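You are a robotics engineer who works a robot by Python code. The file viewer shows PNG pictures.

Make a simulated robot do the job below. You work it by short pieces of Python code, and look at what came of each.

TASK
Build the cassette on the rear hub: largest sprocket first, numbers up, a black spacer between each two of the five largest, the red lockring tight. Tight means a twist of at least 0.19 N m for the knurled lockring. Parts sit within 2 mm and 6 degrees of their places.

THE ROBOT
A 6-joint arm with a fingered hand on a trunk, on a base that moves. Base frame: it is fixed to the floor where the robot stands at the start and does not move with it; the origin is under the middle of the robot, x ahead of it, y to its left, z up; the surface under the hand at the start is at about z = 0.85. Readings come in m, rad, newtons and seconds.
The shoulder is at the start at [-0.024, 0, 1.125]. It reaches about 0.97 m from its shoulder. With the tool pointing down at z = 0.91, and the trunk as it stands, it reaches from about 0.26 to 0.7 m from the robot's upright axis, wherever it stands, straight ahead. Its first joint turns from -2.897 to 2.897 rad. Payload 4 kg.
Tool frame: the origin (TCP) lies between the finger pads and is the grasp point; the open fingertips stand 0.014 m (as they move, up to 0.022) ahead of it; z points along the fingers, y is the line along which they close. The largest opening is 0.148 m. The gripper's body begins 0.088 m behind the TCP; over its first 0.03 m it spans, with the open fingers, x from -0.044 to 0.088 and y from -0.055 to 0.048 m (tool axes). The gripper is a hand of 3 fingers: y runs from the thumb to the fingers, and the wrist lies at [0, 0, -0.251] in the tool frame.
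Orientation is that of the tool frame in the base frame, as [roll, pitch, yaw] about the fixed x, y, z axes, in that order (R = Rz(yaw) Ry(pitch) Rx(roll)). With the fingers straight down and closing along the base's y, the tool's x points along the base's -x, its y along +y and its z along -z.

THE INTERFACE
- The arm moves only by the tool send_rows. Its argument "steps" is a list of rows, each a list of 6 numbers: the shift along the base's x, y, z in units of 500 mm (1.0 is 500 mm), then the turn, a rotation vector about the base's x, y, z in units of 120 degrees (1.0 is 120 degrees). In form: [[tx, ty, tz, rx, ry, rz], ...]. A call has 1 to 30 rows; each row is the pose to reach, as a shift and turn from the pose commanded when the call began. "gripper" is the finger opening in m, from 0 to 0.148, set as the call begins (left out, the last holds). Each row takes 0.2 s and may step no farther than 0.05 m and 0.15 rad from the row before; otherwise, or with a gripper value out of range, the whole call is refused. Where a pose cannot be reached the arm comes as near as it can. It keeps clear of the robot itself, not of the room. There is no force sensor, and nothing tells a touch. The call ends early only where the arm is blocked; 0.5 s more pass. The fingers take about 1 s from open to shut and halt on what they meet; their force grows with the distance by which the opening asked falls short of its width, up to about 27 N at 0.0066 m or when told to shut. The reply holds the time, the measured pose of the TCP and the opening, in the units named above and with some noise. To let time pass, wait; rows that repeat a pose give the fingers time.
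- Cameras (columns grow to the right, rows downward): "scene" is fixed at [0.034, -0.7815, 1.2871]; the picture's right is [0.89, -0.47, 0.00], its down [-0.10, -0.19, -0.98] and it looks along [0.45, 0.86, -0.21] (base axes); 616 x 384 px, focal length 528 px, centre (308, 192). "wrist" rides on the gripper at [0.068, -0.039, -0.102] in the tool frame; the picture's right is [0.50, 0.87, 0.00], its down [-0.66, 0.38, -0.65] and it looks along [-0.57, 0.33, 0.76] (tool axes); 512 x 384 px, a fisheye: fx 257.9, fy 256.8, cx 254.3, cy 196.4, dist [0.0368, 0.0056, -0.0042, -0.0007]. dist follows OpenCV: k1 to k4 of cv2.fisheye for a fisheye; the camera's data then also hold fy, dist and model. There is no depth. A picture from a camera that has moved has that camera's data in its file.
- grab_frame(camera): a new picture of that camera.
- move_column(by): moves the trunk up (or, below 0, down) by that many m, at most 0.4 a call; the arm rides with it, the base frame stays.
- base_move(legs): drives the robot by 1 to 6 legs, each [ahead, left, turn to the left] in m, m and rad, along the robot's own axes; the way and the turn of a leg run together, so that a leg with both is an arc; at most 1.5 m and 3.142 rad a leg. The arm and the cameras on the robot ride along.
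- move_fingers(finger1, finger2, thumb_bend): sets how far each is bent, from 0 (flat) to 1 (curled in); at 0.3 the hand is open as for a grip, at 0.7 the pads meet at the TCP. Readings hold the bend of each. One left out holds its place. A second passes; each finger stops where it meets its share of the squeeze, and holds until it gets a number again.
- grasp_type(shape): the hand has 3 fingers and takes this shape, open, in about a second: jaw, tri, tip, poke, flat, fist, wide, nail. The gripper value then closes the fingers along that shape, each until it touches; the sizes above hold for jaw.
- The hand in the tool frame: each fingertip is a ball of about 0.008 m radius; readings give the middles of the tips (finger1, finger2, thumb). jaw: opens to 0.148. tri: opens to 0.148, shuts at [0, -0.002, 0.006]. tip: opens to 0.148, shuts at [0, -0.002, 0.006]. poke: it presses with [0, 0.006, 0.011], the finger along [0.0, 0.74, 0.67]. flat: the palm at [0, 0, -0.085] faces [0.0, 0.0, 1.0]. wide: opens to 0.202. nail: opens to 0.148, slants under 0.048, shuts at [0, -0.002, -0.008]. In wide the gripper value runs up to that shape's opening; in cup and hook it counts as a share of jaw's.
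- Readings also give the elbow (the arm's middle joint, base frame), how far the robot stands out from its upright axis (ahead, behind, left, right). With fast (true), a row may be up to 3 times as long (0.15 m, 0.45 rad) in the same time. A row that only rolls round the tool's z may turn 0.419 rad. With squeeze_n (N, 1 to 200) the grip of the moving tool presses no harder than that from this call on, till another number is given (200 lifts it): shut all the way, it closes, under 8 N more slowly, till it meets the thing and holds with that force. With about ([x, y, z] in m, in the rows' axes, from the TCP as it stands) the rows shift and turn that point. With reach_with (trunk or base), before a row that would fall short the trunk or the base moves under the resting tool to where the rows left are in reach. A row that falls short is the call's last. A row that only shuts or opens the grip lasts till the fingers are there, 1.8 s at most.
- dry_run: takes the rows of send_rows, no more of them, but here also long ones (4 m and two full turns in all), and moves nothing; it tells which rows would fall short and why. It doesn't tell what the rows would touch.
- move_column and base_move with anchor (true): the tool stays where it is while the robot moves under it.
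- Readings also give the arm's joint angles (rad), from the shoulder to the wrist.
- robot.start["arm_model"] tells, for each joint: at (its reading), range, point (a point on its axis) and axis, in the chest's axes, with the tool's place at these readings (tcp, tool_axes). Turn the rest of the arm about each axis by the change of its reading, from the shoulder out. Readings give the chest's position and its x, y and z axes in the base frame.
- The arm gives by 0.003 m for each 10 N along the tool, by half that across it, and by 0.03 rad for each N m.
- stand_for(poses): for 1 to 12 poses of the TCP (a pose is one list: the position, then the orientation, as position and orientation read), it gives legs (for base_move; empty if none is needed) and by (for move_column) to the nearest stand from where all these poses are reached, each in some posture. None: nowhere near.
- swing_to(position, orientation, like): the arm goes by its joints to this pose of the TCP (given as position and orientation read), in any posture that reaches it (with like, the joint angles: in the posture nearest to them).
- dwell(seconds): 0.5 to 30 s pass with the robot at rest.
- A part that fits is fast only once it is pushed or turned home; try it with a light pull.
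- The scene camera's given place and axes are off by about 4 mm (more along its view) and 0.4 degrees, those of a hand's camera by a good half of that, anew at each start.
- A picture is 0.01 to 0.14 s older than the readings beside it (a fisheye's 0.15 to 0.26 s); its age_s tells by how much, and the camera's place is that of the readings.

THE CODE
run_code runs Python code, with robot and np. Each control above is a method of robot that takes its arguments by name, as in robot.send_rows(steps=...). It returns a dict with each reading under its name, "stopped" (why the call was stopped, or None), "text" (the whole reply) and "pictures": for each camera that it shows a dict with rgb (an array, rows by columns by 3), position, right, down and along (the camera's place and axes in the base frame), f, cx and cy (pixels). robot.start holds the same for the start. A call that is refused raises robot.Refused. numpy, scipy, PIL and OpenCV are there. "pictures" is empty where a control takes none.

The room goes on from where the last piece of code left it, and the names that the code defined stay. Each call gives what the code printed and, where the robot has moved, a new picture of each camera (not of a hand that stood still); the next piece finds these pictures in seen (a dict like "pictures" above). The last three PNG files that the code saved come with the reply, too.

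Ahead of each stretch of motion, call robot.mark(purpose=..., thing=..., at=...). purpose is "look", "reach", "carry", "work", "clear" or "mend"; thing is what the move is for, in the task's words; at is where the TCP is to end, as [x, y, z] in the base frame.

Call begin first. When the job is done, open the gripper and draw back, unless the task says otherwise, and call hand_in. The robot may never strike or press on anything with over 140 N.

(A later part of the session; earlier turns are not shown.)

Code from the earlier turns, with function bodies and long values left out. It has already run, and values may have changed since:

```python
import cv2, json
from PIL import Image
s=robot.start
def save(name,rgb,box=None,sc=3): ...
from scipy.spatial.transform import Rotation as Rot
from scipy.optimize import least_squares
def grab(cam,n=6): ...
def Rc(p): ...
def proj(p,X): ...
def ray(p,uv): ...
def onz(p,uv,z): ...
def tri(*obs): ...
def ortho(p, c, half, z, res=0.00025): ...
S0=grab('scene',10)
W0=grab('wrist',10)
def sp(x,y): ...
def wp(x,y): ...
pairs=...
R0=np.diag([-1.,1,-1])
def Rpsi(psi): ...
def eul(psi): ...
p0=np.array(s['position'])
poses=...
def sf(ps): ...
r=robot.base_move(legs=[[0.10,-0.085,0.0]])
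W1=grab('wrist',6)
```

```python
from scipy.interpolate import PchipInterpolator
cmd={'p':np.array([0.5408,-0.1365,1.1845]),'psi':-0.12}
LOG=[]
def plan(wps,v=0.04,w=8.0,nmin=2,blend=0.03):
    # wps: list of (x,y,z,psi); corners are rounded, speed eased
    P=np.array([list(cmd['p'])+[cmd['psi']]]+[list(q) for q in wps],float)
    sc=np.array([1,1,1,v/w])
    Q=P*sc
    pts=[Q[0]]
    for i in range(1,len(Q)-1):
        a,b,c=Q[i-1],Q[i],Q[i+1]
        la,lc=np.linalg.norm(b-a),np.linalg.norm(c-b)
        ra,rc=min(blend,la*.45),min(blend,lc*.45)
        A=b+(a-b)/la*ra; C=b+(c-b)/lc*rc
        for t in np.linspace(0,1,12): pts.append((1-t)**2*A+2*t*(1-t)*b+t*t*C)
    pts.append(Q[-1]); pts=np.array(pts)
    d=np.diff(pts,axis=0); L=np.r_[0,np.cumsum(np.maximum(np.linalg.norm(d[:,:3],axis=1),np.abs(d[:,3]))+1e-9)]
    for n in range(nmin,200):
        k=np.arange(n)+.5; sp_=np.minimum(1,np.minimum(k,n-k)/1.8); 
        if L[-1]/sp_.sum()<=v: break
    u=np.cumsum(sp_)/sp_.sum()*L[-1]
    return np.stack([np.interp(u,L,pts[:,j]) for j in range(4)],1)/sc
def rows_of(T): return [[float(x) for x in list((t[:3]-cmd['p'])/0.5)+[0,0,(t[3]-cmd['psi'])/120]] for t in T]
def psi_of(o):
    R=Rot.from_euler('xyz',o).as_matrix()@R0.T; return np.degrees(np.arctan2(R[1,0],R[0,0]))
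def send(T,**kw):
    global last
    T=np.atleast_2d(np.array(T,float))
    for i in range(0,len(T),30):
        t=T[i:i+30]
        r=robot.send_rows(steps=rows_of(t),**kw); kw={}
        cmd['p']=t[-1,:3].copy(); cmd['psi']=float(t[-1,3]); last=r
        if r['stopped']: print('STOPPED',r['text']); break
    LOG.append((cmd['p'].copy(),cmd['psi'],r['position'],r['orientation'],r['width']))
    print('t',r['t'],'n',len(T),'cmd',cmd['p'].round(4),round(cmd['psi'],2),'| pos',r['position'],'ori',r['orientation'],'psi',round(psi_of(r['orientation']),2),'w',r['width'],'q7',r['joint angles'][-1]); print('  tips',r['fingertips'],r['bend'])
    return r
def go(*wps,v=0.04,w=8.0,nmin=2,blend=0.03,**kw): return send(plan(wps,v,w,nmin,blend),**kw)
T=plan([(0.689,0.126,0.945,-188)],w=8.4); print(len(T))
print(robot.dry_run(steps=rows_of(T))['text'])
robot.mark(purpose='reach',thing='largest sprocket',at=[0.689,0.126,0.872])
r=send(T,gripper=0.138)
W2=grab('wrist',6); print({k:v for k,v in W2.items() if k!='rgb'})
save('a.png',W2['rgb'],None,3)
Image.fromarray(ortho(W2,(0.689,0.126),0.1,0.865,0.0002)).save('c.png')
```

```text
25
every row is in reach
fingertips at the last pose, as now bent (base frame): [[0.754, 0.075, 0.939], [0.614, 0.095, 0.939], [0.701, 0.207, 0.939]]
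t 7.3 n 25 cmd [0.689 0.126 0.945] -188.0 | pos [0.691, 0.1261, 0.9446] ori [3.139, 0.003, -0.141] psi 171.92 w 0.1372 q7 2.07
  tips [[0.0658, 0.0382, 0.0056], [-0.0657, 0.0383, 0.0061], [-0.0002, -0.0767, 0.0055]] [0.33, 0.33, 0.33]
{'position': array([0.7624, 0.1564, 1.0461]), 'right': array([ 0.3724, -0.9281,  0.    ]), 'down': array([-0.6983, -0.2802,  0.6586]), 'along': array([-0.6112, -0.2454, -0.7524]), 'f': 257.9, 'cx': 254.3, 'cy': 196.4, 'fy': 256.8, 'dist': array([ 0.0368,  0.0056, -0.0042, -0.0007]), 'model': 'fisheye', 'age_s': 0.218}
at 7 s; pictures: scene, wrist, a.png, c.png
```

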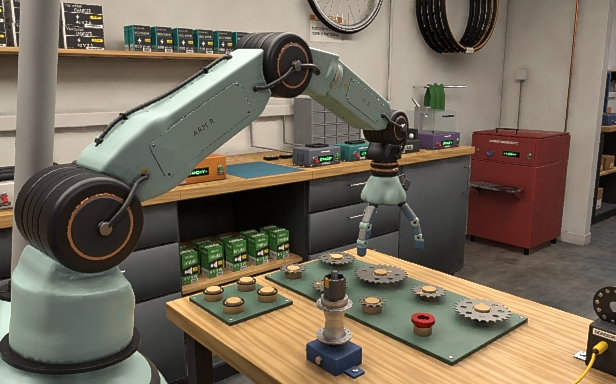

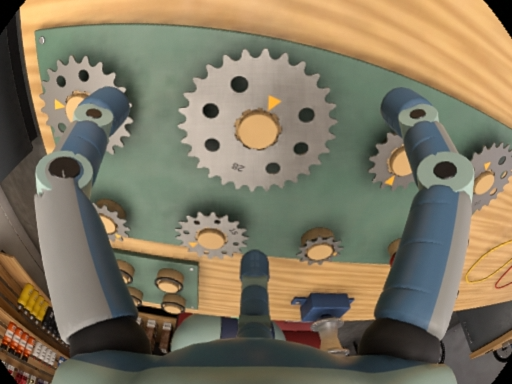

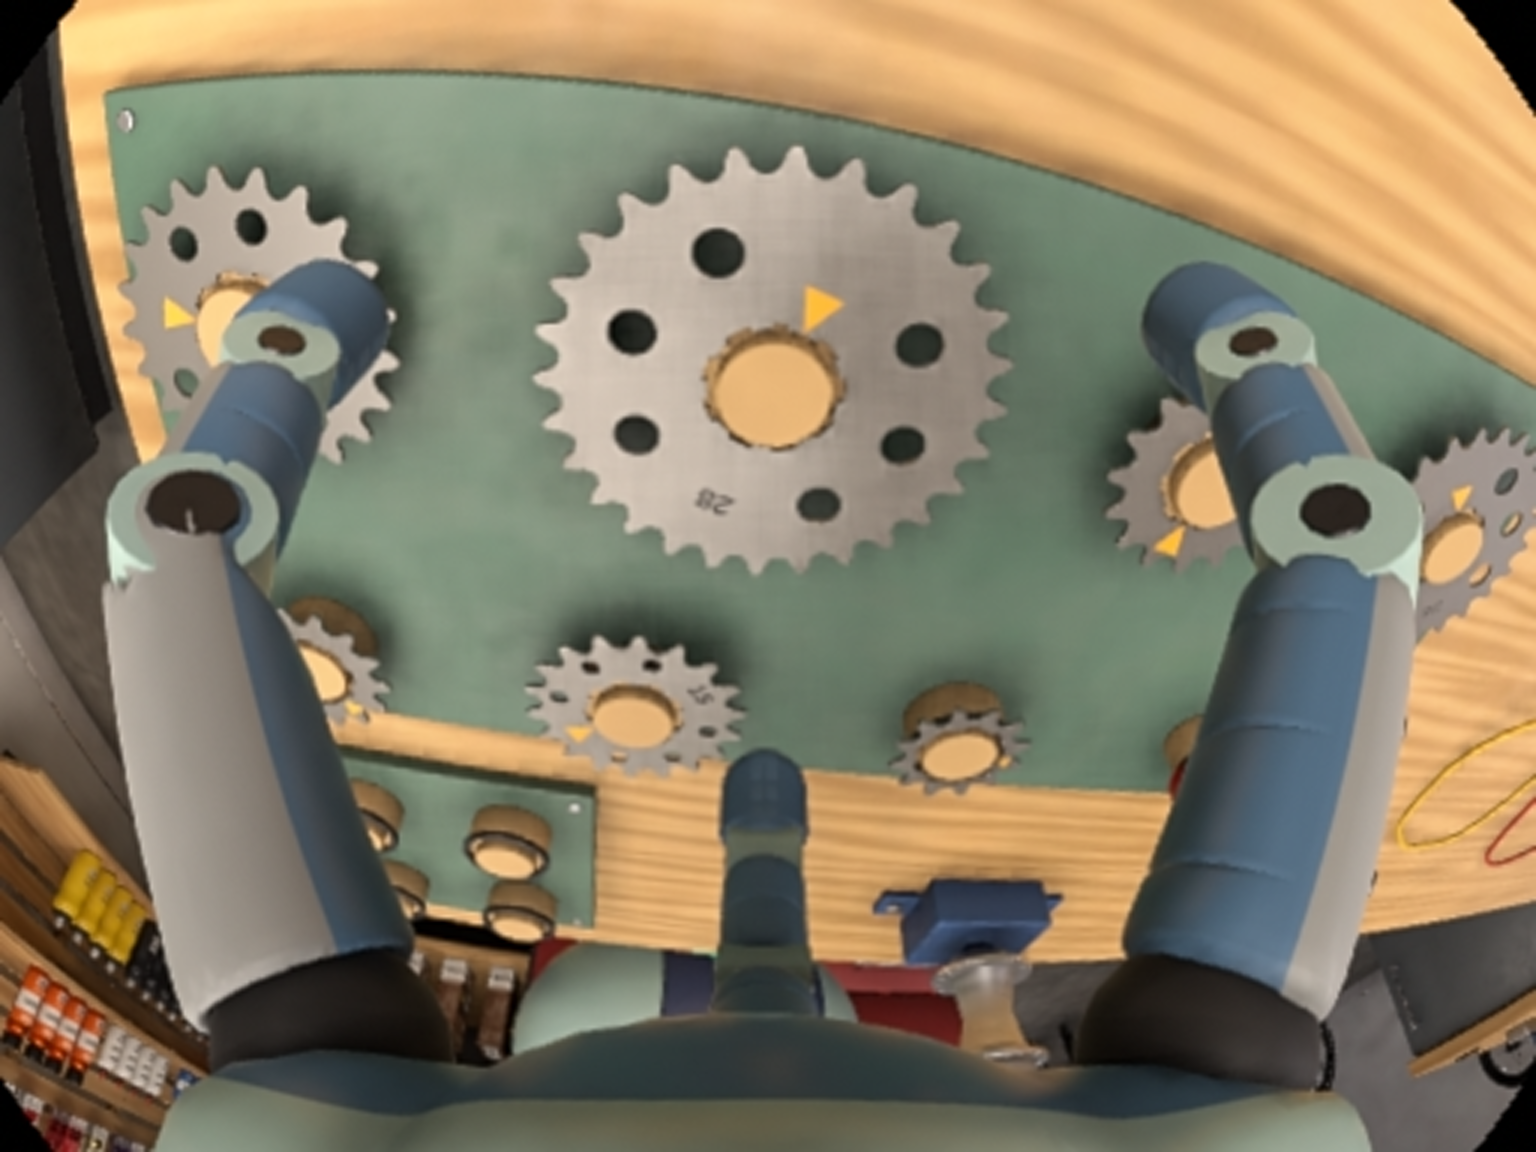

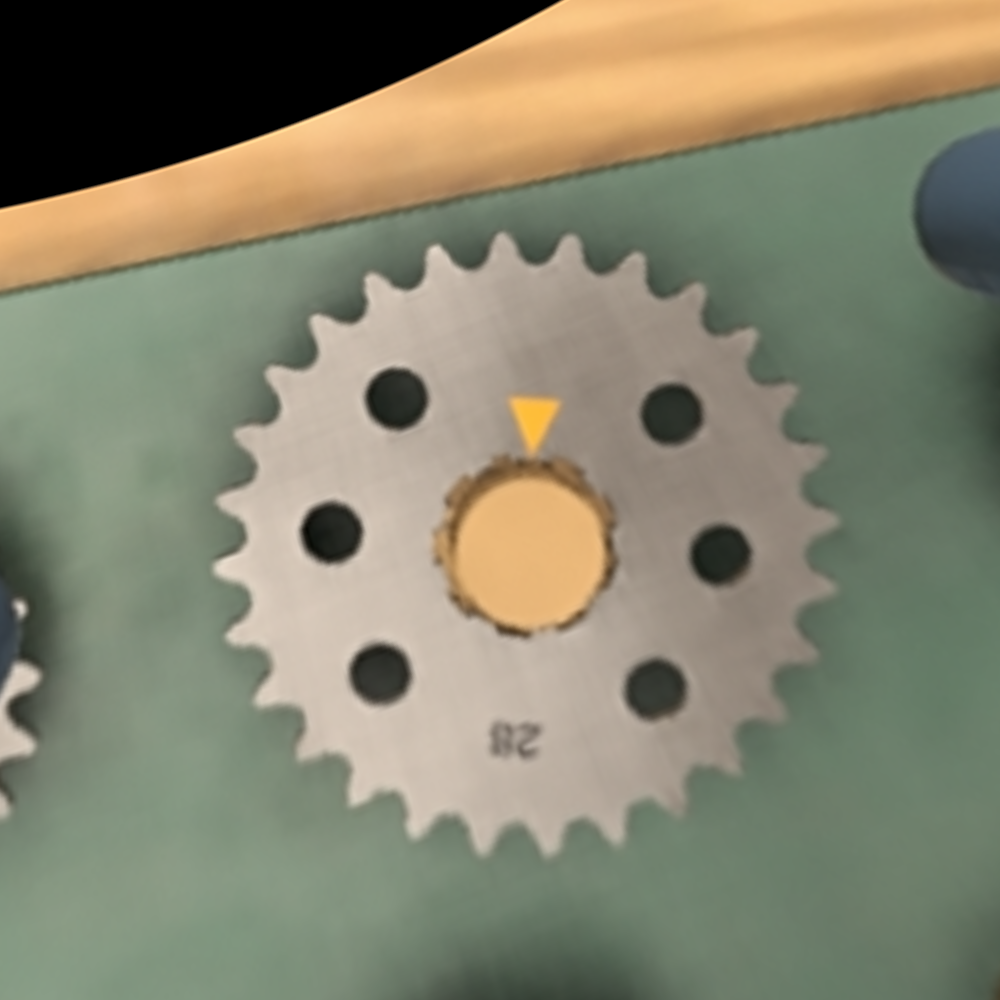

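```python
from scipy import ndimage as ndi
def sample(p,X,img=None):
    uv=proj(p,X); im=p['rgb'].astype(np.float32) if img is None else img
    sh=uv.shape[:-1]; u=uv.reshape(-1,2)
    if im.ndim==2: return ndi.map_coordinates(im,[u[:,1],u[:,0]],order=3,mode='nearest').reshape(sh)
    return np.stack([ndi.map_coordinates(im[...,c],[u[:,1],u[:,0]],order=3,mode='nearest') for c in range(3)],-1).reshape(sh+(3,))
def fitcirc(p,c,z,r,wv,win=0.003,angs=None,it=3,fixr=False,ret=False):
    # wv: colour weights; the edge is where wv.rgb falls most steeply going outward
    img=p['rgb'].astype(np.float32)@np.array(wv,np.float32)
    c=np.array(c[:2],float); a=np.radians(np.arange(0,360,5.) if angs is None else np.array(angs,float)); n=np.stack([np.cos(a),np.sin(a)],1)
    for i in range(it):
        t=np.linspace(-win,win,61); P=c+n[:,None,:]*(r+t)[None,:,None]
        v=sample(p,np.concatenate([P,np.full(P.shape[:2]+(1,),z)],-1),img)
        g=-ndi.gaussian_filter1d(v,2,axis=1,order=1,mode='nearest'); k=np.clip(g.argmax(1),1,59); j=np.arange(len(a))
        g0,g1,g2=g[j,k-1],g[j,k],g[j,k+1]; dk=np.clip(.5*(g0-g2)/(g0-2*g1+g2-1e-9),-1,1)
        E=c+n*(r+t[k]+dk*(t[1]-t[0]))[:,None]; w=np.sqrt(np.clip(g1/np.percentile(g1,75),0,1))
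        f=least_squares(lambda x:w*(np.linalg.norm(E-x[:2],axis=1)-(r if fixr else x[2]))*1e3,[*c,r],loss='cauchy',f_scale=0.2)
        c=f.x[:2]; r=r if fixr else f.x[2]; win=max(win*.7,0.0012)
    return (c,r,np.median(np.abs(f.fun)))+((E,) if ret else ())
views={'W0':W0,'W1':W1,'W2':W2}
# peg tops
def px3(x,y): return np.array([(x+.5)/3-.5,(y+.5)/3-.5])
def from_o1(x,y): return np.array([0.82-y*0.0005,0.34-x*0.0005,0.865])
def from_o0(x,y): return np.array([0.76-y*0.0005,0.34-x*0.0005,0.875])
OBS={}
def addc(view,name,uv,z,r,wv,win=0.003,angs=None):
    p=views[view]; c=onz(p,np.array(uv,float),z); c,rr,e=fitcirc(p,c,z,r,wv,win,angs)
    OBS[(view,name)]=(proj(p,[*c,z]),rr/(p['position'][2]-z)); print(view,name,c.round(4),round(rr,4),round(e,2))
peg=[1,0.3,-0.6]
for nm,o0,o1,o2 in [('p28',(441,153),(425,264),(773,392)),('p21',(168,217),(146,326),None),('p18',(452,420),(435,535),(633,719)),('p12',(687,366),(675,481),(960,755)),('p16',(698,96),(687,204),None),('p24',(934,44),(929,149),(1453,548)),('p14',(213,473),None,None)]:
    addc('W0',nm,proj(W0,from_o0(*o0)),0.876,0.015,peg)
    if o1: addc('W1',nm,proj(W1,from_o1(*o1)),0.876,0.015,peg)
    if o2: addc('W2',nm,px3(*o2),0.876,0.015,peg)
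dark=[-1,-1,-1]
for nm,o0,o1,o2 in [('h1',(394,103),(377,210),(718,252)),('h2',(371,155),(352,263),(632,331)),('h3',(391,208),(373,318),(636,435)),('h4',(495,211),(480,321),(819,505)),('h5',(519,160),(504,268),(903,445)),('h6',(499,108),(484,214),(919,345))]:
    addc('W0',nm,proj(W0,from_o0(*o0)),0.872,0.006,dark);addc('W1',nm,proj(W1,from_o1(*o1)),0.872,0.006,dark);addc('W2',nm,px3(*o2),0.872,0.006,dark)
for nm in ['p28','p18','p12','p24','h1','h2','h3','h4','h5','h6']:
    X,e=tri(*[(views[v],OBS[(v,nm)][0]) for v in views]); print(nm,X.round(4),e)
```

```text
W0 p28 [0.6828 0.1192] 0.0134 0.2
W1 p28 [0.6836 0.1206] 0.0138 0.23
W2 p28 [0.6835 0.1222] 0.0141 0.14
W0 p21 [0.6514 0.2572] 0.0142 0.36
W1 p21 [0.6521 0.2588] 0.0143 0.38
W0 p18 [0.5496 0.1144] 0.0134 0.17
W1 p18 [0.5498 0.1164] 0.014 0.15
W2 p18 [0.5491 0.1206] 0.014 0.11
W0 p12 [ 0.5768 -0.0032] 0.0137 0.18
W1 p12 [ 0.5767 -0.0016] 0.0138 0.18
W2 p12 [0.5737 0.0012] 0.0142 0.17
W0 p16 [ 0.7114 -0.0088] 0.0135 0.25
W1 p16 [ 0.7119 -0.0076] 0.0135 0.18
W0 p24 [ 0.7387 -0.1268] 0.0139 0.25
W1 p24 [ 0.7389 -0.1255] 0.0135 0.13
W2 p24 [ 0.7348 -0.127 ] 0.0142 0.11
W0 p14 [0.5228 0.2328] 0.0136 0.24
W0 h1 [0.7107 0.1451] 0.0057 0.2
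W1 h1 [0.7109 0.1455] 0.0052 0.13
W2 h1 [0.7114 0.1471] 0.006 0.04
W0 h2 [0.6848 0.156 ] 0.0055 0.12
W1 h2 [0.6846 0.1577] 0.0055 0.13
W2 h2 [0.6856 0.1596] 0.0059 0.05
W0 h3 [0.6576 0.1466] 0.0049 0.16
W1 h3 [0.6581 0.1482] 0.0048 0.19
W2 h3 [0.6583 0.1502] 0.0059 0.08
W0 h4 [0.6559 0.0939] 0.005 0.1
W1 h4 [0.6561 0.0956] 0.005 0.21
W2 h4 [0.6553 0.0973] 0.0059 0.09
W0 h5 [0.6821 0.082 ] 0.005 0.29
W1 h5 [0.6819 0.0837] 0.0053 0.18
W2 h5 [0.6813 0.0848] 0.0058 0.07
W0 h6 [0.7078 0.092 ] 0.0053 0.27
W1 h6 [0.7089 0.0931] 0.0047 0.21
W2 h6 [0.7083 0.0942] 0.0059 0.07
p28 [0.6836 0.1211 0.8749] [array([0.49, 0.23]), array([ 0.04, -0.23]), array([ 1.54, -0.31])]
p18 [0.5498 0.1179 0.8746] [array([1.31, 0.44]), array([ 0.27, -0.01]), array([ 2.81, -0.74])]
p12 [ 0.5757 -0.0012  0.8762] [array([1.26, 0.06]), array([ 0.52, -0.31]), array([ 2.73, -0.47])]
p24 [ 0.7363 -0.1259  0.878 ] [array([ 0.41, -0.07]), array([ 0.23, -0.54]), array([ 1.45, -0.07])]
h1 [0.7114 0.1464 0.8708] [array([0.28, 0.05]), array([ 0.05, -0.04]), array([ 1.06, -0.22])]
h2 [0.6855 0.1585 0.8705] [array([0.7 , 0.15]), array([-0.18, -0.03]), array([ 1.67, -0.15])]
h3 [0.6584 0.149  0.8707] [array([0.63, 0.26]), array([ 0.01, -0.13]), array([ 1.77, -0.35])]
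h4 [0.6559 0.0957 0.8714] [array([0.74, 0.19]), array([ 0.07, -0.2 ]), array([ 2.  , -0.36])]
h5 [0.6818 0.0835 0.8716] [array([0.69, 0.09]), array([-0.07, -0.16]), array([ 1.68, -0.2 ])]
h6 [0.7086 0.0932 0.8712] [array([0.33, 0.22]), array([ 0.06, -0.3 ]), array([ 1.14, -0.25])]
at 7 s; pictures: none, as the robot has not moved
```

```python
def corr(p,x,n=None):
    q=dict(p); R=Rc(p); pos=np.array(p['position'])+R.T@x[3:6]; R=Rot.from_rotvec(x[:3]).as_matrix()@R
    if n is not None: pos=pos+n[3:6]; R=R@Rot.from_rotvec(n[:3]).as_matrix()
    q['position']=pos; q['right'],q['down'],q['along']=R; return q
SOBS={'p21':sp(705,105),'p14':sp(534,151),'p28':sp(881,167),'p12':sp(848,282),'p16':sp(1075,236),'p24':sp(1288,310)}
def addp(view,name,uv): OBS[(view,name)]=(np.array(uv,float),None)
for k in ['sc1','sc2','sc3','sc4','sc5','sc6','axle','spA','spB','lock']:
    addp('W0',k,wp(*pairs[k][1])); SOBS[k]=sp(*pairs[k][0])
addp('W1','sc2',proj(W1,from_o1(1097,472)));addp('W1','sc3',proj(W1,from_o1(1002,46)));addp('W1','lock',proj(W1,from_o1(915,422)))
addp('W2','sc6',px3(574,807));addp('W2','sc5',px3(577,921))
addp('W2','sc7',px3(125,121));addp('W1','sc7',proj(W1,from_o1(72,256)));addp('W0','sc7',proj(W0,from_o0(90,157)))
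def BA(verbose=True,sv=(0.0005,0.0003)):
    global XC,XS,PT,NV
    vs=list(views); names=sorted({n for v,n in OBS}); names=[n for n in names if sum((v,n) in OBS for v in vs)+(n in SOBS)>=2]
    X0=[tri(*([(views[v],OBS[(v,n)][0]) for v in vs if (v,n) in OBS]+([(S0,SOBS[n])] if n in SOBS else [])))[0] for n in names]
    idx={v:[i for i,n in enumerate(names) if (v,n) in OBS] for v in vs}; uv={v:np.array([OBS[(v,names[i])][0] for i in idx[v]]) for v in vs}
    si=[i for i,n in enumerate(names) if n in SOBS]; suv=np.array([SOBS[names[i]] for i in si])
    nv=len(vs)
    def res(x,det=False):
        N=x[12:12+6*nv].reshape(nv,6); X=x[12+6*nv:].reshape(-1,3); out=[]
        for j,v in enumerate(vs): out.append(((proj(corr(views[v],x[:6],N[j]),X[idx[v]])-uv[v])/0.2).ravel())
        out.append(((proj(corr(S0,x[6:12]),X[si])-suv)/0.3).ravel())
        if det: return out
        out+= [x[:3]/0.005,x[3:6]/0.0025,x[6:9]/0.008,x[9:12]/0.006]
        for j,v in enumerate(vs): k=4 if v=='W0' else 1; out+=[N[j,:3]/(sv[0]*k),N[j,3:]/(sv[1]*k)]
        return np.concatenate(out)
    f=least_squares(res,np.r_[np.zeros(12+6*nv),np.ravel(X0)],loss='soft_l1',f_scale=2,x_scale=0.001)
    XC=f.x[:6];XS=f.x[6:12];NV=dict(zip(vs,f.x[12:12+6*nv].reshape(nv,6)));PT=dict(zip(names,f.x[12+6*nv:].reshape(-1,3)))
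    sd=np.sqrt(np.diag(np.linalg.inv(f.jac.T@f.jac)))
    print('wrist rot deg',np.degrees(XC[:3]).round(3),'pos mm',(XC[3:]*1e3).round(2),'sd',np.degrees(sd[:3]).round(3),(sd[3:6]*1e3).round(2));print('scene',np.degrees(XS[:3]).round(3),(XS[3:]*1e3).round(2))
    for v,o in zip(vs+['S'],res(f.x,True)): print(v,'rms px',round(np.sqrt(np.mean(o**2))*(.3 if v=='S' else .2),2),(NV[v]*1e3).round(2) if v in NV else '')
    if verbose:
        for n in names: print(n,PT[n].round(4))
BA()
print(r['text'])
print([robot.grab_frame(camera='wrist')['pictures']['wrist']['position'] for i in range(3)], r['pictures']['wrist']['position'])
```

```text
wrist rot deg [-0.189 -0.222  0.074] pos mm [0.12 2.61 1.81] sd [0.102 0.141 0.164] [0.83 1.9  2.05]
scene [-0.711  0.041 -0.095] [-4.63  2.69 -6.78]
W0 rms px 0.15 [ 1.04 -0.25  5.37 -0.24  1.79  1.4 ]
W1 rms px 0.14 [ 0.   -0.02  1.16  0.04 -0.08 -0.15]
W2 rms px 0.13 [ 0.06 -0.01 -7.81 -0.01 -0.01  0.08]
S rms px 0.23 
axle [ 0.4228 -0.1171  1.0015]
h1 [0.7099 0.1453 0.8745]
h2 [0.6842 0.1573 0.8741]
h3 [0.6575 0.1478 0.8743]
h4 [0.6553 0.0956 0.8746]
h5 [0.6811 0.0836 0.8748]
h6 [0.7075 0.0931 0.8745]
lock [ 0.6032 -0.1182  0.8844]
p12 [ 5.764e-01 -4.000e-04  8.784e-01]
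p14 [0.5236 0.2345 0.8783]
p16 [ 0.7109 -0.0066  0.878 ]
p18 [0.55   0.1171 0.8778]
p21 [0.6509 0.2578 0.8786]
p24 [ 0.7364 -0.1241  0.8794]
p28 [0.6825 0.1205 0.8783]
sc1 [0.4789 0.2672 0.8569]
sc2 [ 0.587  -0.207   0.8572]
sc3 [ 0.8034 -0.158   0.8572]
sc4 [0.2926 0.2269 0.8554]
sc5 [0.323  0.0931 0.8551]
sc6 [0.453  0.121  0.8567]
sc7 [0.6968 0.3158 0.856 ]
spA [0.3421 0.1261 0.8767]
spB [0.42   0.1441 0.8765]
t: 7.3
position: [0.691, 0.1261, 0.9446]
orientation: [3.139, 0.003, -0.141]
width: 0.1372
shape: jaw
bend: [0.33, 0.33, 0.33]
fingertips: [[0.0658, 0.0382, 0.0056], [-0.0657, 0.0383, 0.0061], [-0.0002, -0.0767, 0.0055]]
joint angles: [-0.34, 0.813, 0.0, 1.094, -0.049, 1.114, 2.07]
elbow: [0.3833, 0.0155, 1.3143]
joints allow a turn about the tool's z of: [0.873, -5.061]
trunk travel left (down, up): [-0.275, 0.042]
robot x, y, heading: [0.0999, -0.0855, -0.005]
stands out: [0.689, 0.278, 0.349, 0.26]
chest position: [0.0459, -0.0843, 1.1291]
chest axes: [[0.9912, -0.0017, -0.1322], [0.0017, 1.0, 0.0], [0.1322, -0.0002, 0.9912]]
Traceback (most recent call last):
  File "code9", line 37, in <module>
    print([robot.grab_frame(camera='wrist')['pictures']['wrist']['position'] for i in range(3)], r['pictures']['wrist']['position'])
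                                                                                                 ~~~~~~~~~~~~~^^^^^^^^^
KeyError: 'wrist'
at 7 s; pictures: none, as the robot has not moved
```

```python
def camR(tilt=40.85):
    t=np.radians(tilt); a=np.radians(-30); h=np.array([np.cos(a),np.sin(a),0])
    al=-h*np.sin(t)+np.array([0,0,1])*np.cos(t); rt=np.array([0.5,np.sqrt(3)/2,0]); dn=np.cross(al,rt); return np.array([rt,dn,al])
RCT=camR(); PCT=np.array([0.068,-0.0393,-0.102])
def tool_of(p):
    R=Rc(p).T@RCT; return np.array(p['position'])-R@PCT,R
def show_tool(p):
    t,R=tool_of(p); M=R@R0.T; psi=np.degrees(np.arctan2(M[1,0],M[0,0])); print('  cam-tool',t.round(4),'psi',round(psi,2),'z axis',R[:,2].round(4),'minus cmd mm',((t-cmd['p'])*1e3).round(1))
for p in (W0,W1,W2): show_tool(p)
r=go((0.682,0.121,0.905,-187),(0.682,0.121,0.878,-187),v=0.025,gripper=0.134)
W3=grab('wrist',6); S3=grab('scene',6); show_tool(W3)
save('a.png',W3['rgb'],None,3); save('b.png',S3['rgb'],(330,225,440,305),10)
```

```text
cam-tool [ 0.4407 -0.0513  1.1849] psi 0.07 z axis [-4.e-04 -6.e-04 -1.e+00] minus cmd mm [-248.3 -177.3  239.9]
  cam-tool [ 0.5412 -0.137   1.1845] psi -0.1 z axis [ 1.2e-03  5.0e-04 -1.0e+00] minus cmd mm [-147.8 -263.   239.5]
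  cam-tool [0.689  0.1269 0.9446] psi 171.87 z axis [-0.0056 -0.0023 -1.    ] minus cmd mm [-0.   0.9 -0.4]
t 8.6 n 5 cmd [0.682 0.121 0.878] -187.0 | pos [0.6836, 0.1201, 0.8772] ori [3.139, 0.003, -0.125] psi 172.84 w 0.1324 q7 2.053
  tips [[0.0642, 0.0363, 0.0062], [-0.0641, 0.0373, 0.0063], [0.0002, -0.0748, 0.0062]] [0.34, 0.34, 0.34]
  cam-tool [0.6828 0.1208 0.8775] psi 172.67 z axis [-0.0055 -0.0021 -1.    ] minus cmd mm [ 0.8 -0.2 -0.5]
at 9 s; pictures: scene, wrist, a.png, b.png
```

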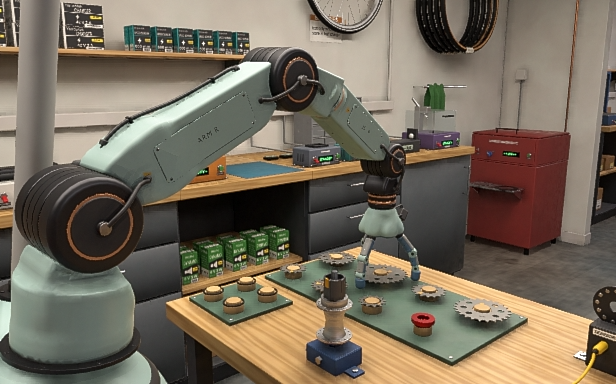

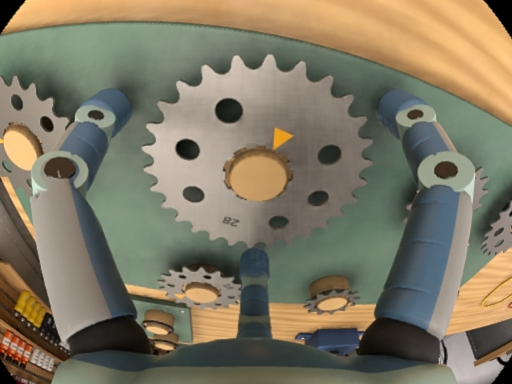

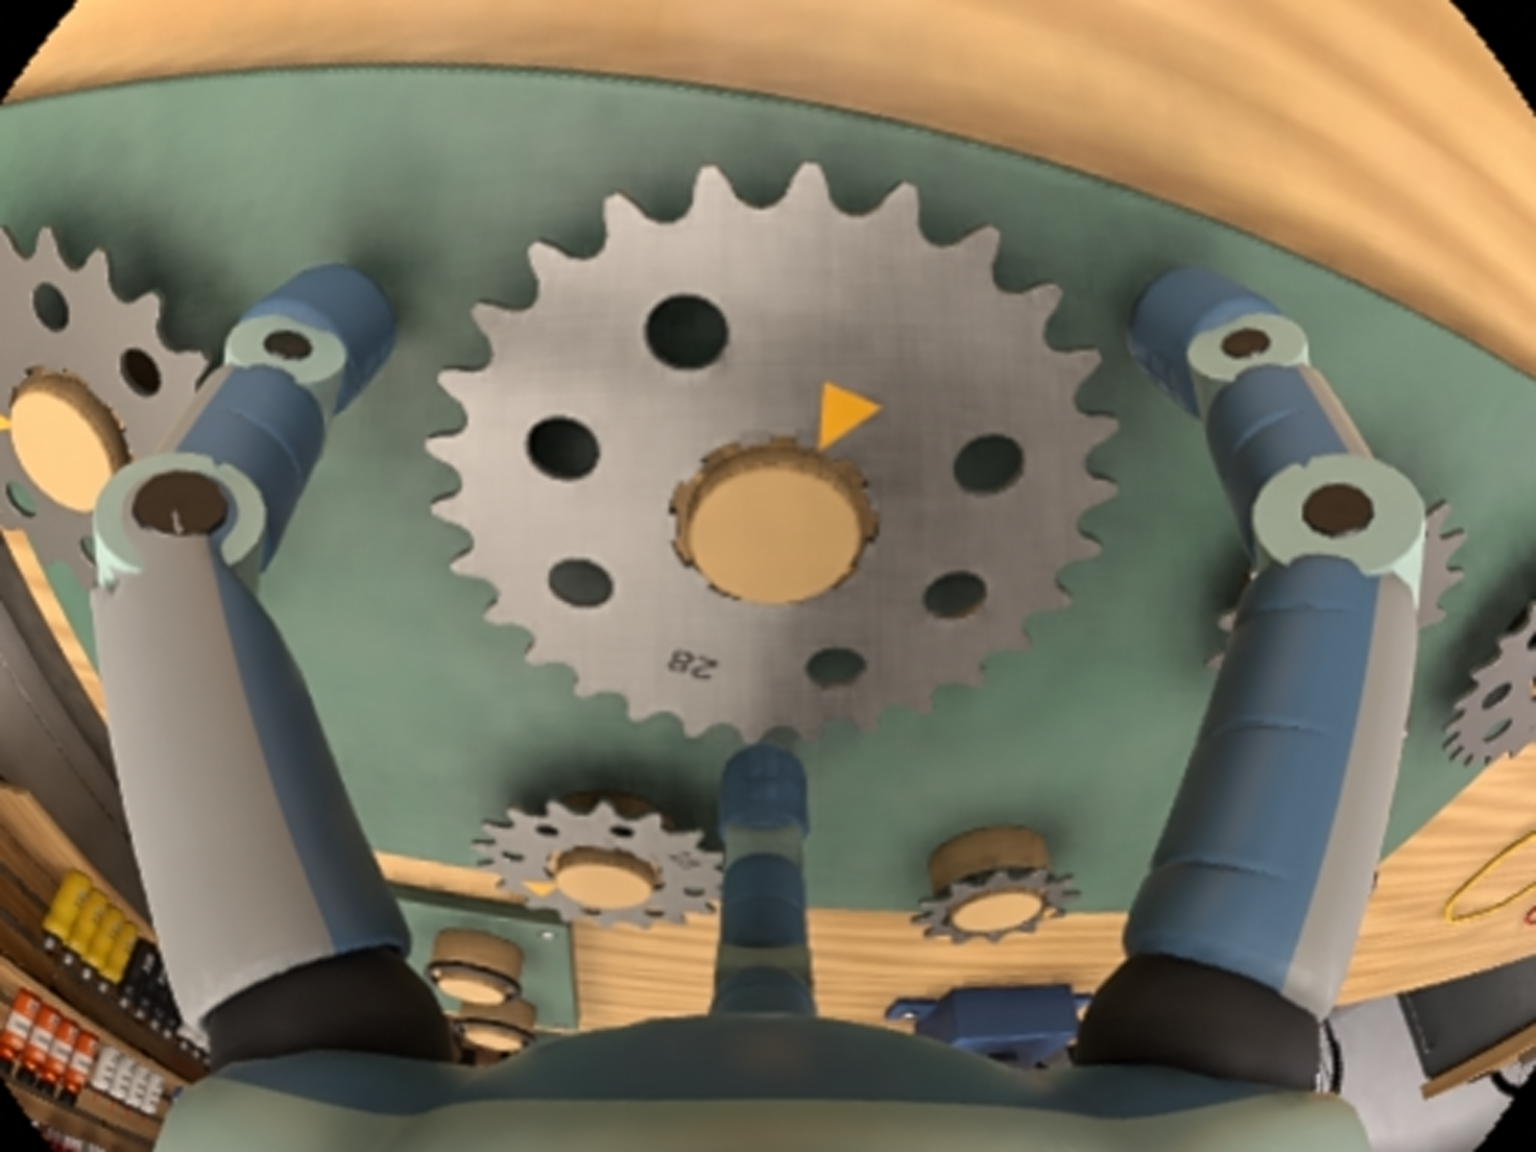

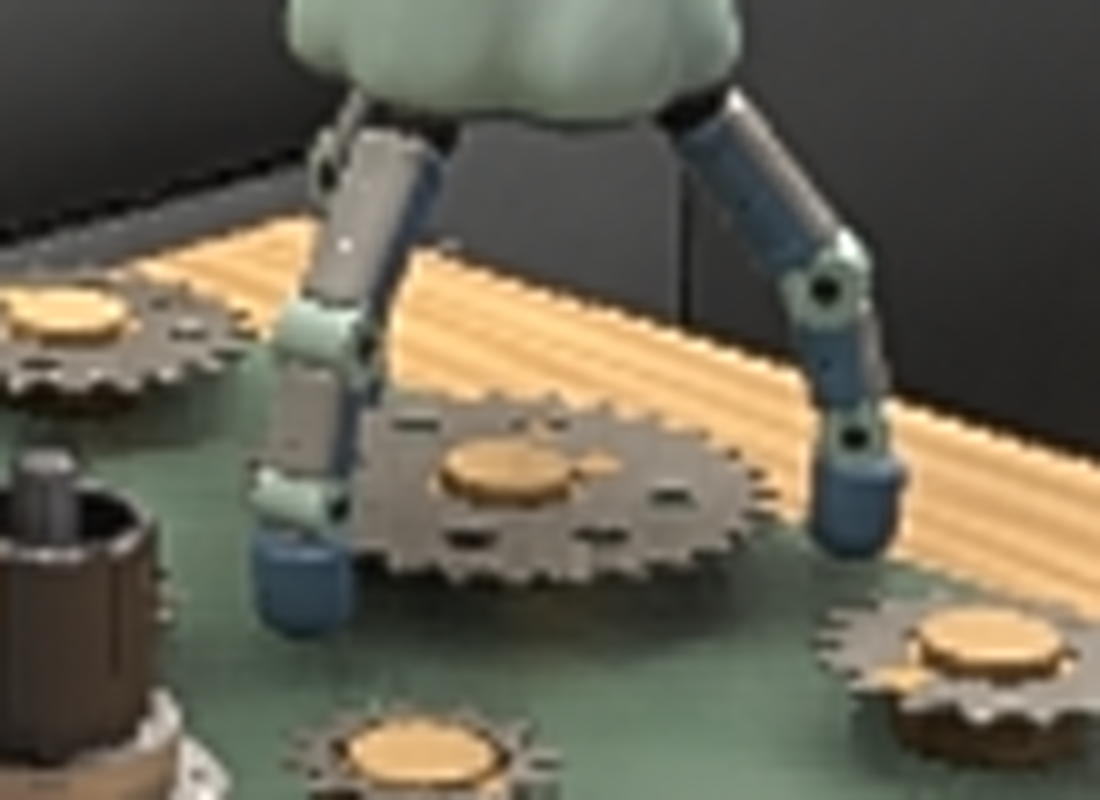

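```python
views['W3']=W3
for nm,o in [('h1',(687,331)),('h2',(563,448)),('h3',(581,583)),('h4',(836,667)),('h5',(955,594)),('h6',(989,464))]: addc('W3',nm,px3(*o),0.872,0.006,dark)
for nm,o in [('p28',(775,535)),('p18',(604,885)),('p12',(997,913)),('p21',(57,455))]: addc('W3',nm,px3(*o),0.876,0.014,peg)
addp('W3','sc6',px3(547,936))
BA(True,(0.002,0.0004))
def C(p,v=None): return corr(p,XC,NV[v] if v else None)
Sc=corr(S3,XS)
t,R=tool_of(W3)
im=cv2.resize(S3['rgb'][225:305,330:440],None,fx=10,fy=10,interpolation=cv2.INTER_CUBIC)
for f in r['fingertips']:
    X=t+R@np.array(f); u=proj(Sc,X); d=(X-Sc['position'])@Sc['along']
    cv2.circle(im,(int((u[0]-330+.5)*10),int((u[1]-225+.5)*10)),int(0.008/d*527.5*10),(255,0,0),1); print(X.round(4))
Image.fromarray(im).save('b.png')
im=cv2.resize(W3['rgb'],None,fx=3,fy=3,interpolation=cv2.INTER_CUBIC)
for pp,col in((W3,(255,0,0)),(C(W3),(0,255,255))):
  for f in r['fingertips']:
    X=t+R@np.array(f); d=X-pp['position']; d/=np.linalg.norm(d); e1=np.cross(d,[0,0,1]);e1/=np.linalg.norm(e1);e2=np.cross(d,e1)
    a=np.linspace(0,6.283,40); u=(proj(pp,X+0.008*(np.outer(np.cos(a),e1)+np.outer(np.sin(a),e2)))+.5)*3
    cv2.polylines(im,[u.astype(np.int32)],True,col,1)
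Image.fromarray(im).save('a.png')
Image.fromarray(ortho(C(W3,'W3'),PT['p28'],0.065,PT['h1'][2],0.0001)).save('c.png')
```

```text
W3 h1 [0.7114 0.1451] 0.0061 0.04
W3 h2 [0.685  0.1573] 0.0061 0.04
W3 h3 [0.6578 0.1474] 0.0061 0.08
W3 h4 [0.6556 0.0938] 0.0061 0.09
W3 h5 [0.682  0.0815] 0.006 0.1
W3 h6 [0.7092 0.0915] 0.006 0.07
W3 p28 [0.6837 0.1194] 0.0142 0.06
W3 p18 [0.5478 0.1155] 0.0141 0.14
W3 p12 [ 0.5745 -0.005 ] 0.0143 0.17
W3 p21 [0.6521 0.2598] 0.0142 0.11
wrist rot deg [ 0.074 -0.124  0.2  ] pos mm [0.17 1.31 1.26] sd [0.109 0.152 0.174] [0.87 1.76 1.93]
scene [-0.616 -0.023 -0.095] [-4.03  0.66 -6.27]
W0 rms px 0.11 [ 1.94 -1.18  4.22  0.5   1.32  1.07]
W1 rms px 0.09 [ 0.75  0.21  1.79  0.   -0.06 -0.13]
W2 rms px 0.05 [ 1.840e+00 -4.100e-01 -1.564e+01  1.900e-01 -4.000e-01  1.000e-02]
W3 rms px 0.05 [-0.84  0.19  1.45 -0.2   0.39  0.06]
S rms px 0.17 
axle [ 0.4235 -0.1182  1.0025]
h1 [0.7107 0.1448 0.875 ]
h2 [0.6849 0.1565 0.8748]
h3 [0.6583 0.1468 0.8748]
h4 [0.6564 0.0947 0.8749]
h5 [0.6823 0.0829 0.8749]
h6 [0.7086 0.0926 0.8748]
lock [ 0.6041 -0.1193  0.8852]
p12 [ 0.5777 -0.0018  0.8788]
p14 [0.5241 0.2323 0.879 ]
p16 [ 0.7123 -0.0074  0.8783]
p18 [0.5508 0.1154 0.8785]
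p21 [0.652  0.2569 0.8784]
p24 [ 0.739  -0.1248  0.879 ]
p28 [0.6836 0.1196 0.8786]
sc1 [0.4795 0.2645 0.8578]
sc2 [ 0.5882 -0.208   0.8581]
sc3 [ 0.8053 -0.1588  0.8577]
sc4 [0.2939 0.2234 0.8567]
sc5 [0.3244 0.0897 0.8573]
sc6 [0.4538 0.1183 0.8582]
sc7 [0.6967 0.3131 0.8581]
spA [0.3432 0.1234 0.8779]
spB [0.4208 0.1416 0.8776]
[0.7418 0.0766 0.871 ]
[0.6144 0.092  0.8716]
[0.6925 0.1949 0.8711]
at 9 s; pictures: b.png, a.png, c.png
```

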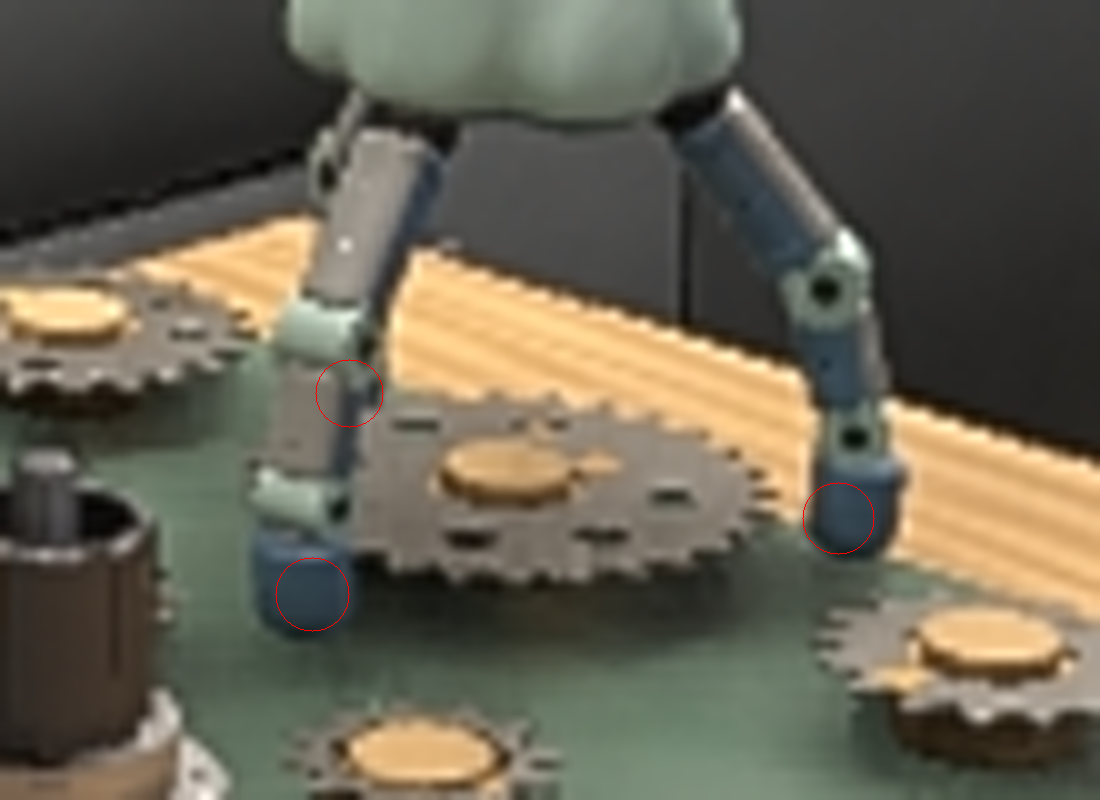

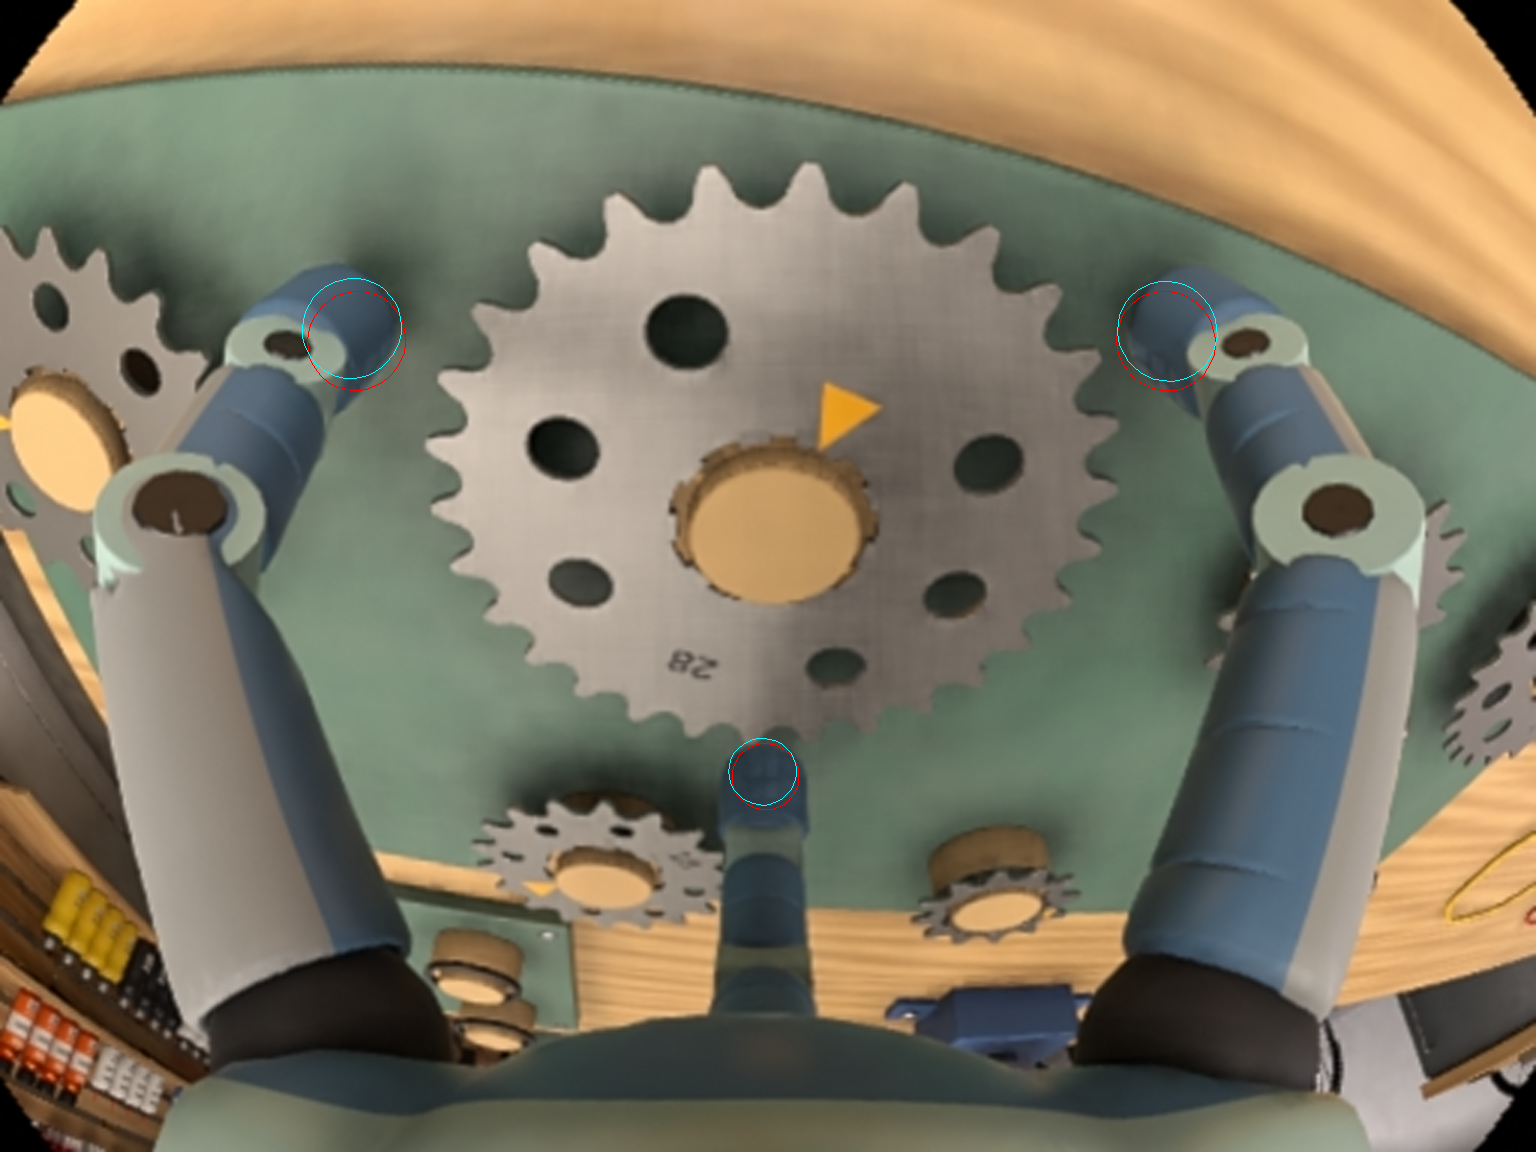

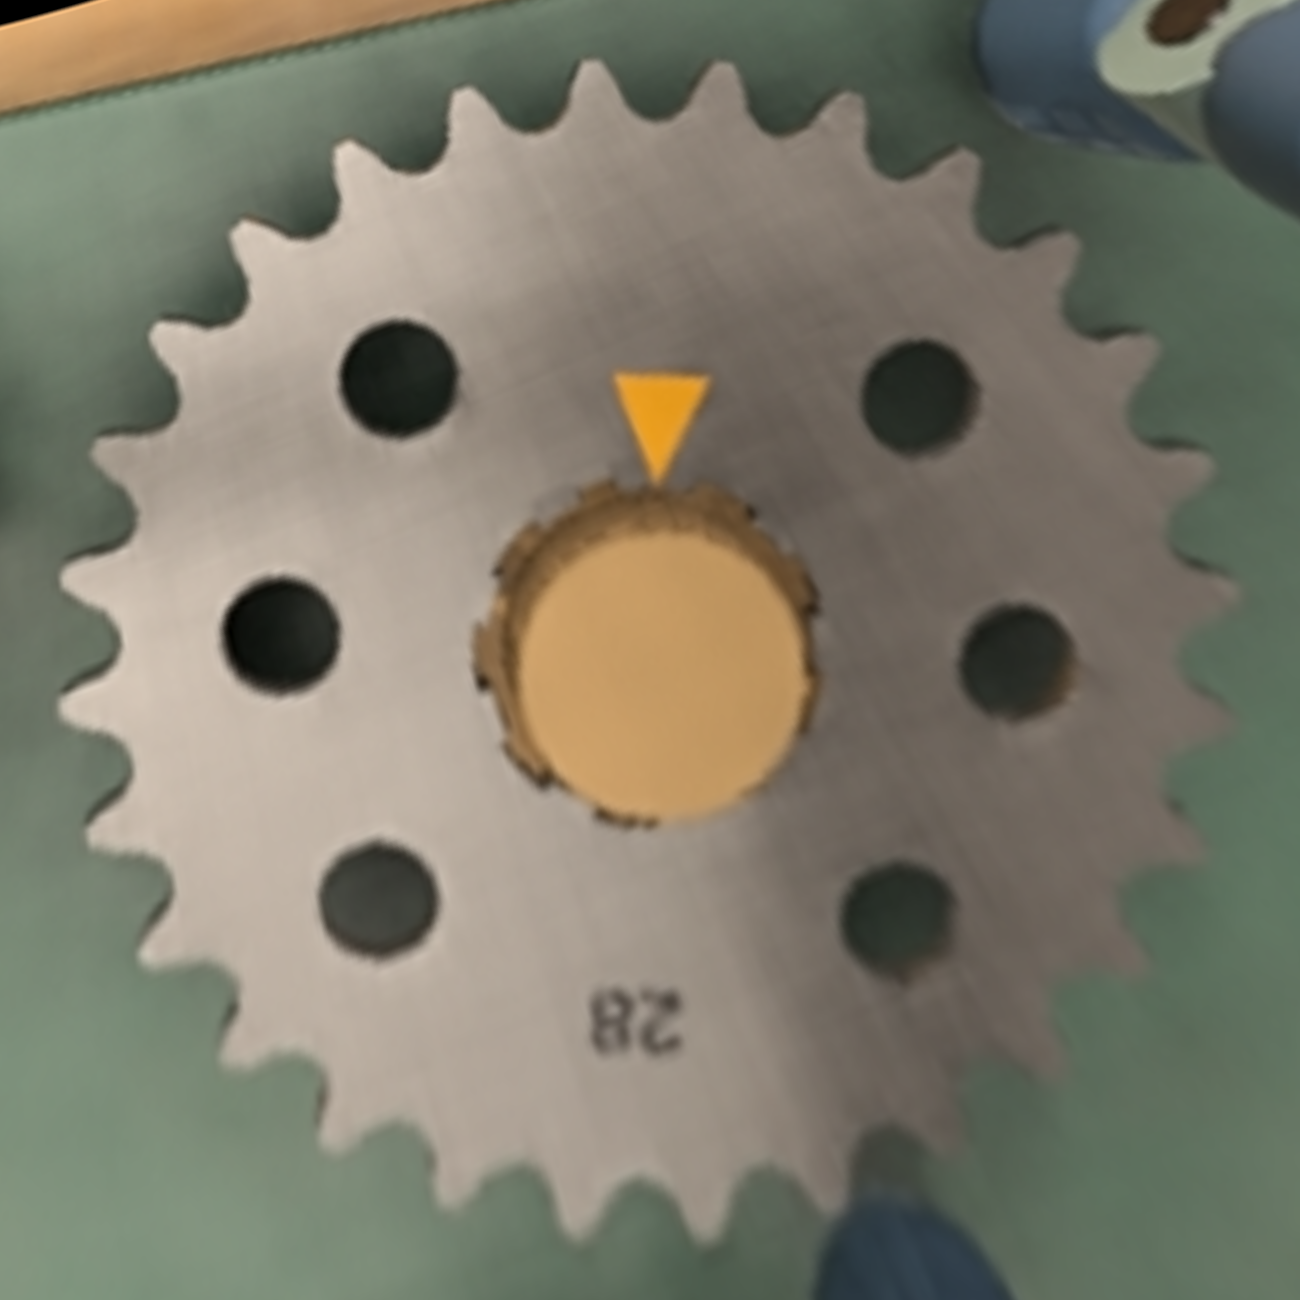

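```python
Wn=grab('wrist',4); print('diff to earlier still frame',np.abs(Wn['rgb'].astype(float)-W3['rgb']).mean())
r=send([list(cmd['p'])+[cmd['psi']]],gripper=0.0,squeeze_n=15)
W4=grab('wrist',6); show_tool(W4)
save('a.png',W4['rgb'],(110,30,410,290),4)
Image.fromarray(ortho(C(W4,'W3'),PT['p28'],0.065,PT['h1'][2],0.0001)).save('c.png')
```

```text
diff to earlier still frame 3.7979617648654513
t 10.1 n 1 cmd [0.682 0.121 0.878] -187.0 | pos [0.6836, 0.1201, 0.877] ori [3.139, 0.005, -0.125] psi 172.84 w 0.1076 q7 2.053
  tips [[0.0499, 0.0294, 0.0064], [-0.05, 0.0284, 0.0069], [0.0005, -0.0622, 0.006]] [0.43, 0.44, 0.4]
  cam-tool [0.6829 0.1208 0.8773] psi 172.67 z axis [-0.0056 -0.0018 -1.    ] minus cmd mm [ 0.9 -0.2 -0.7]
at 10 s; pictures: scene, wrist, a.png, c.png
```

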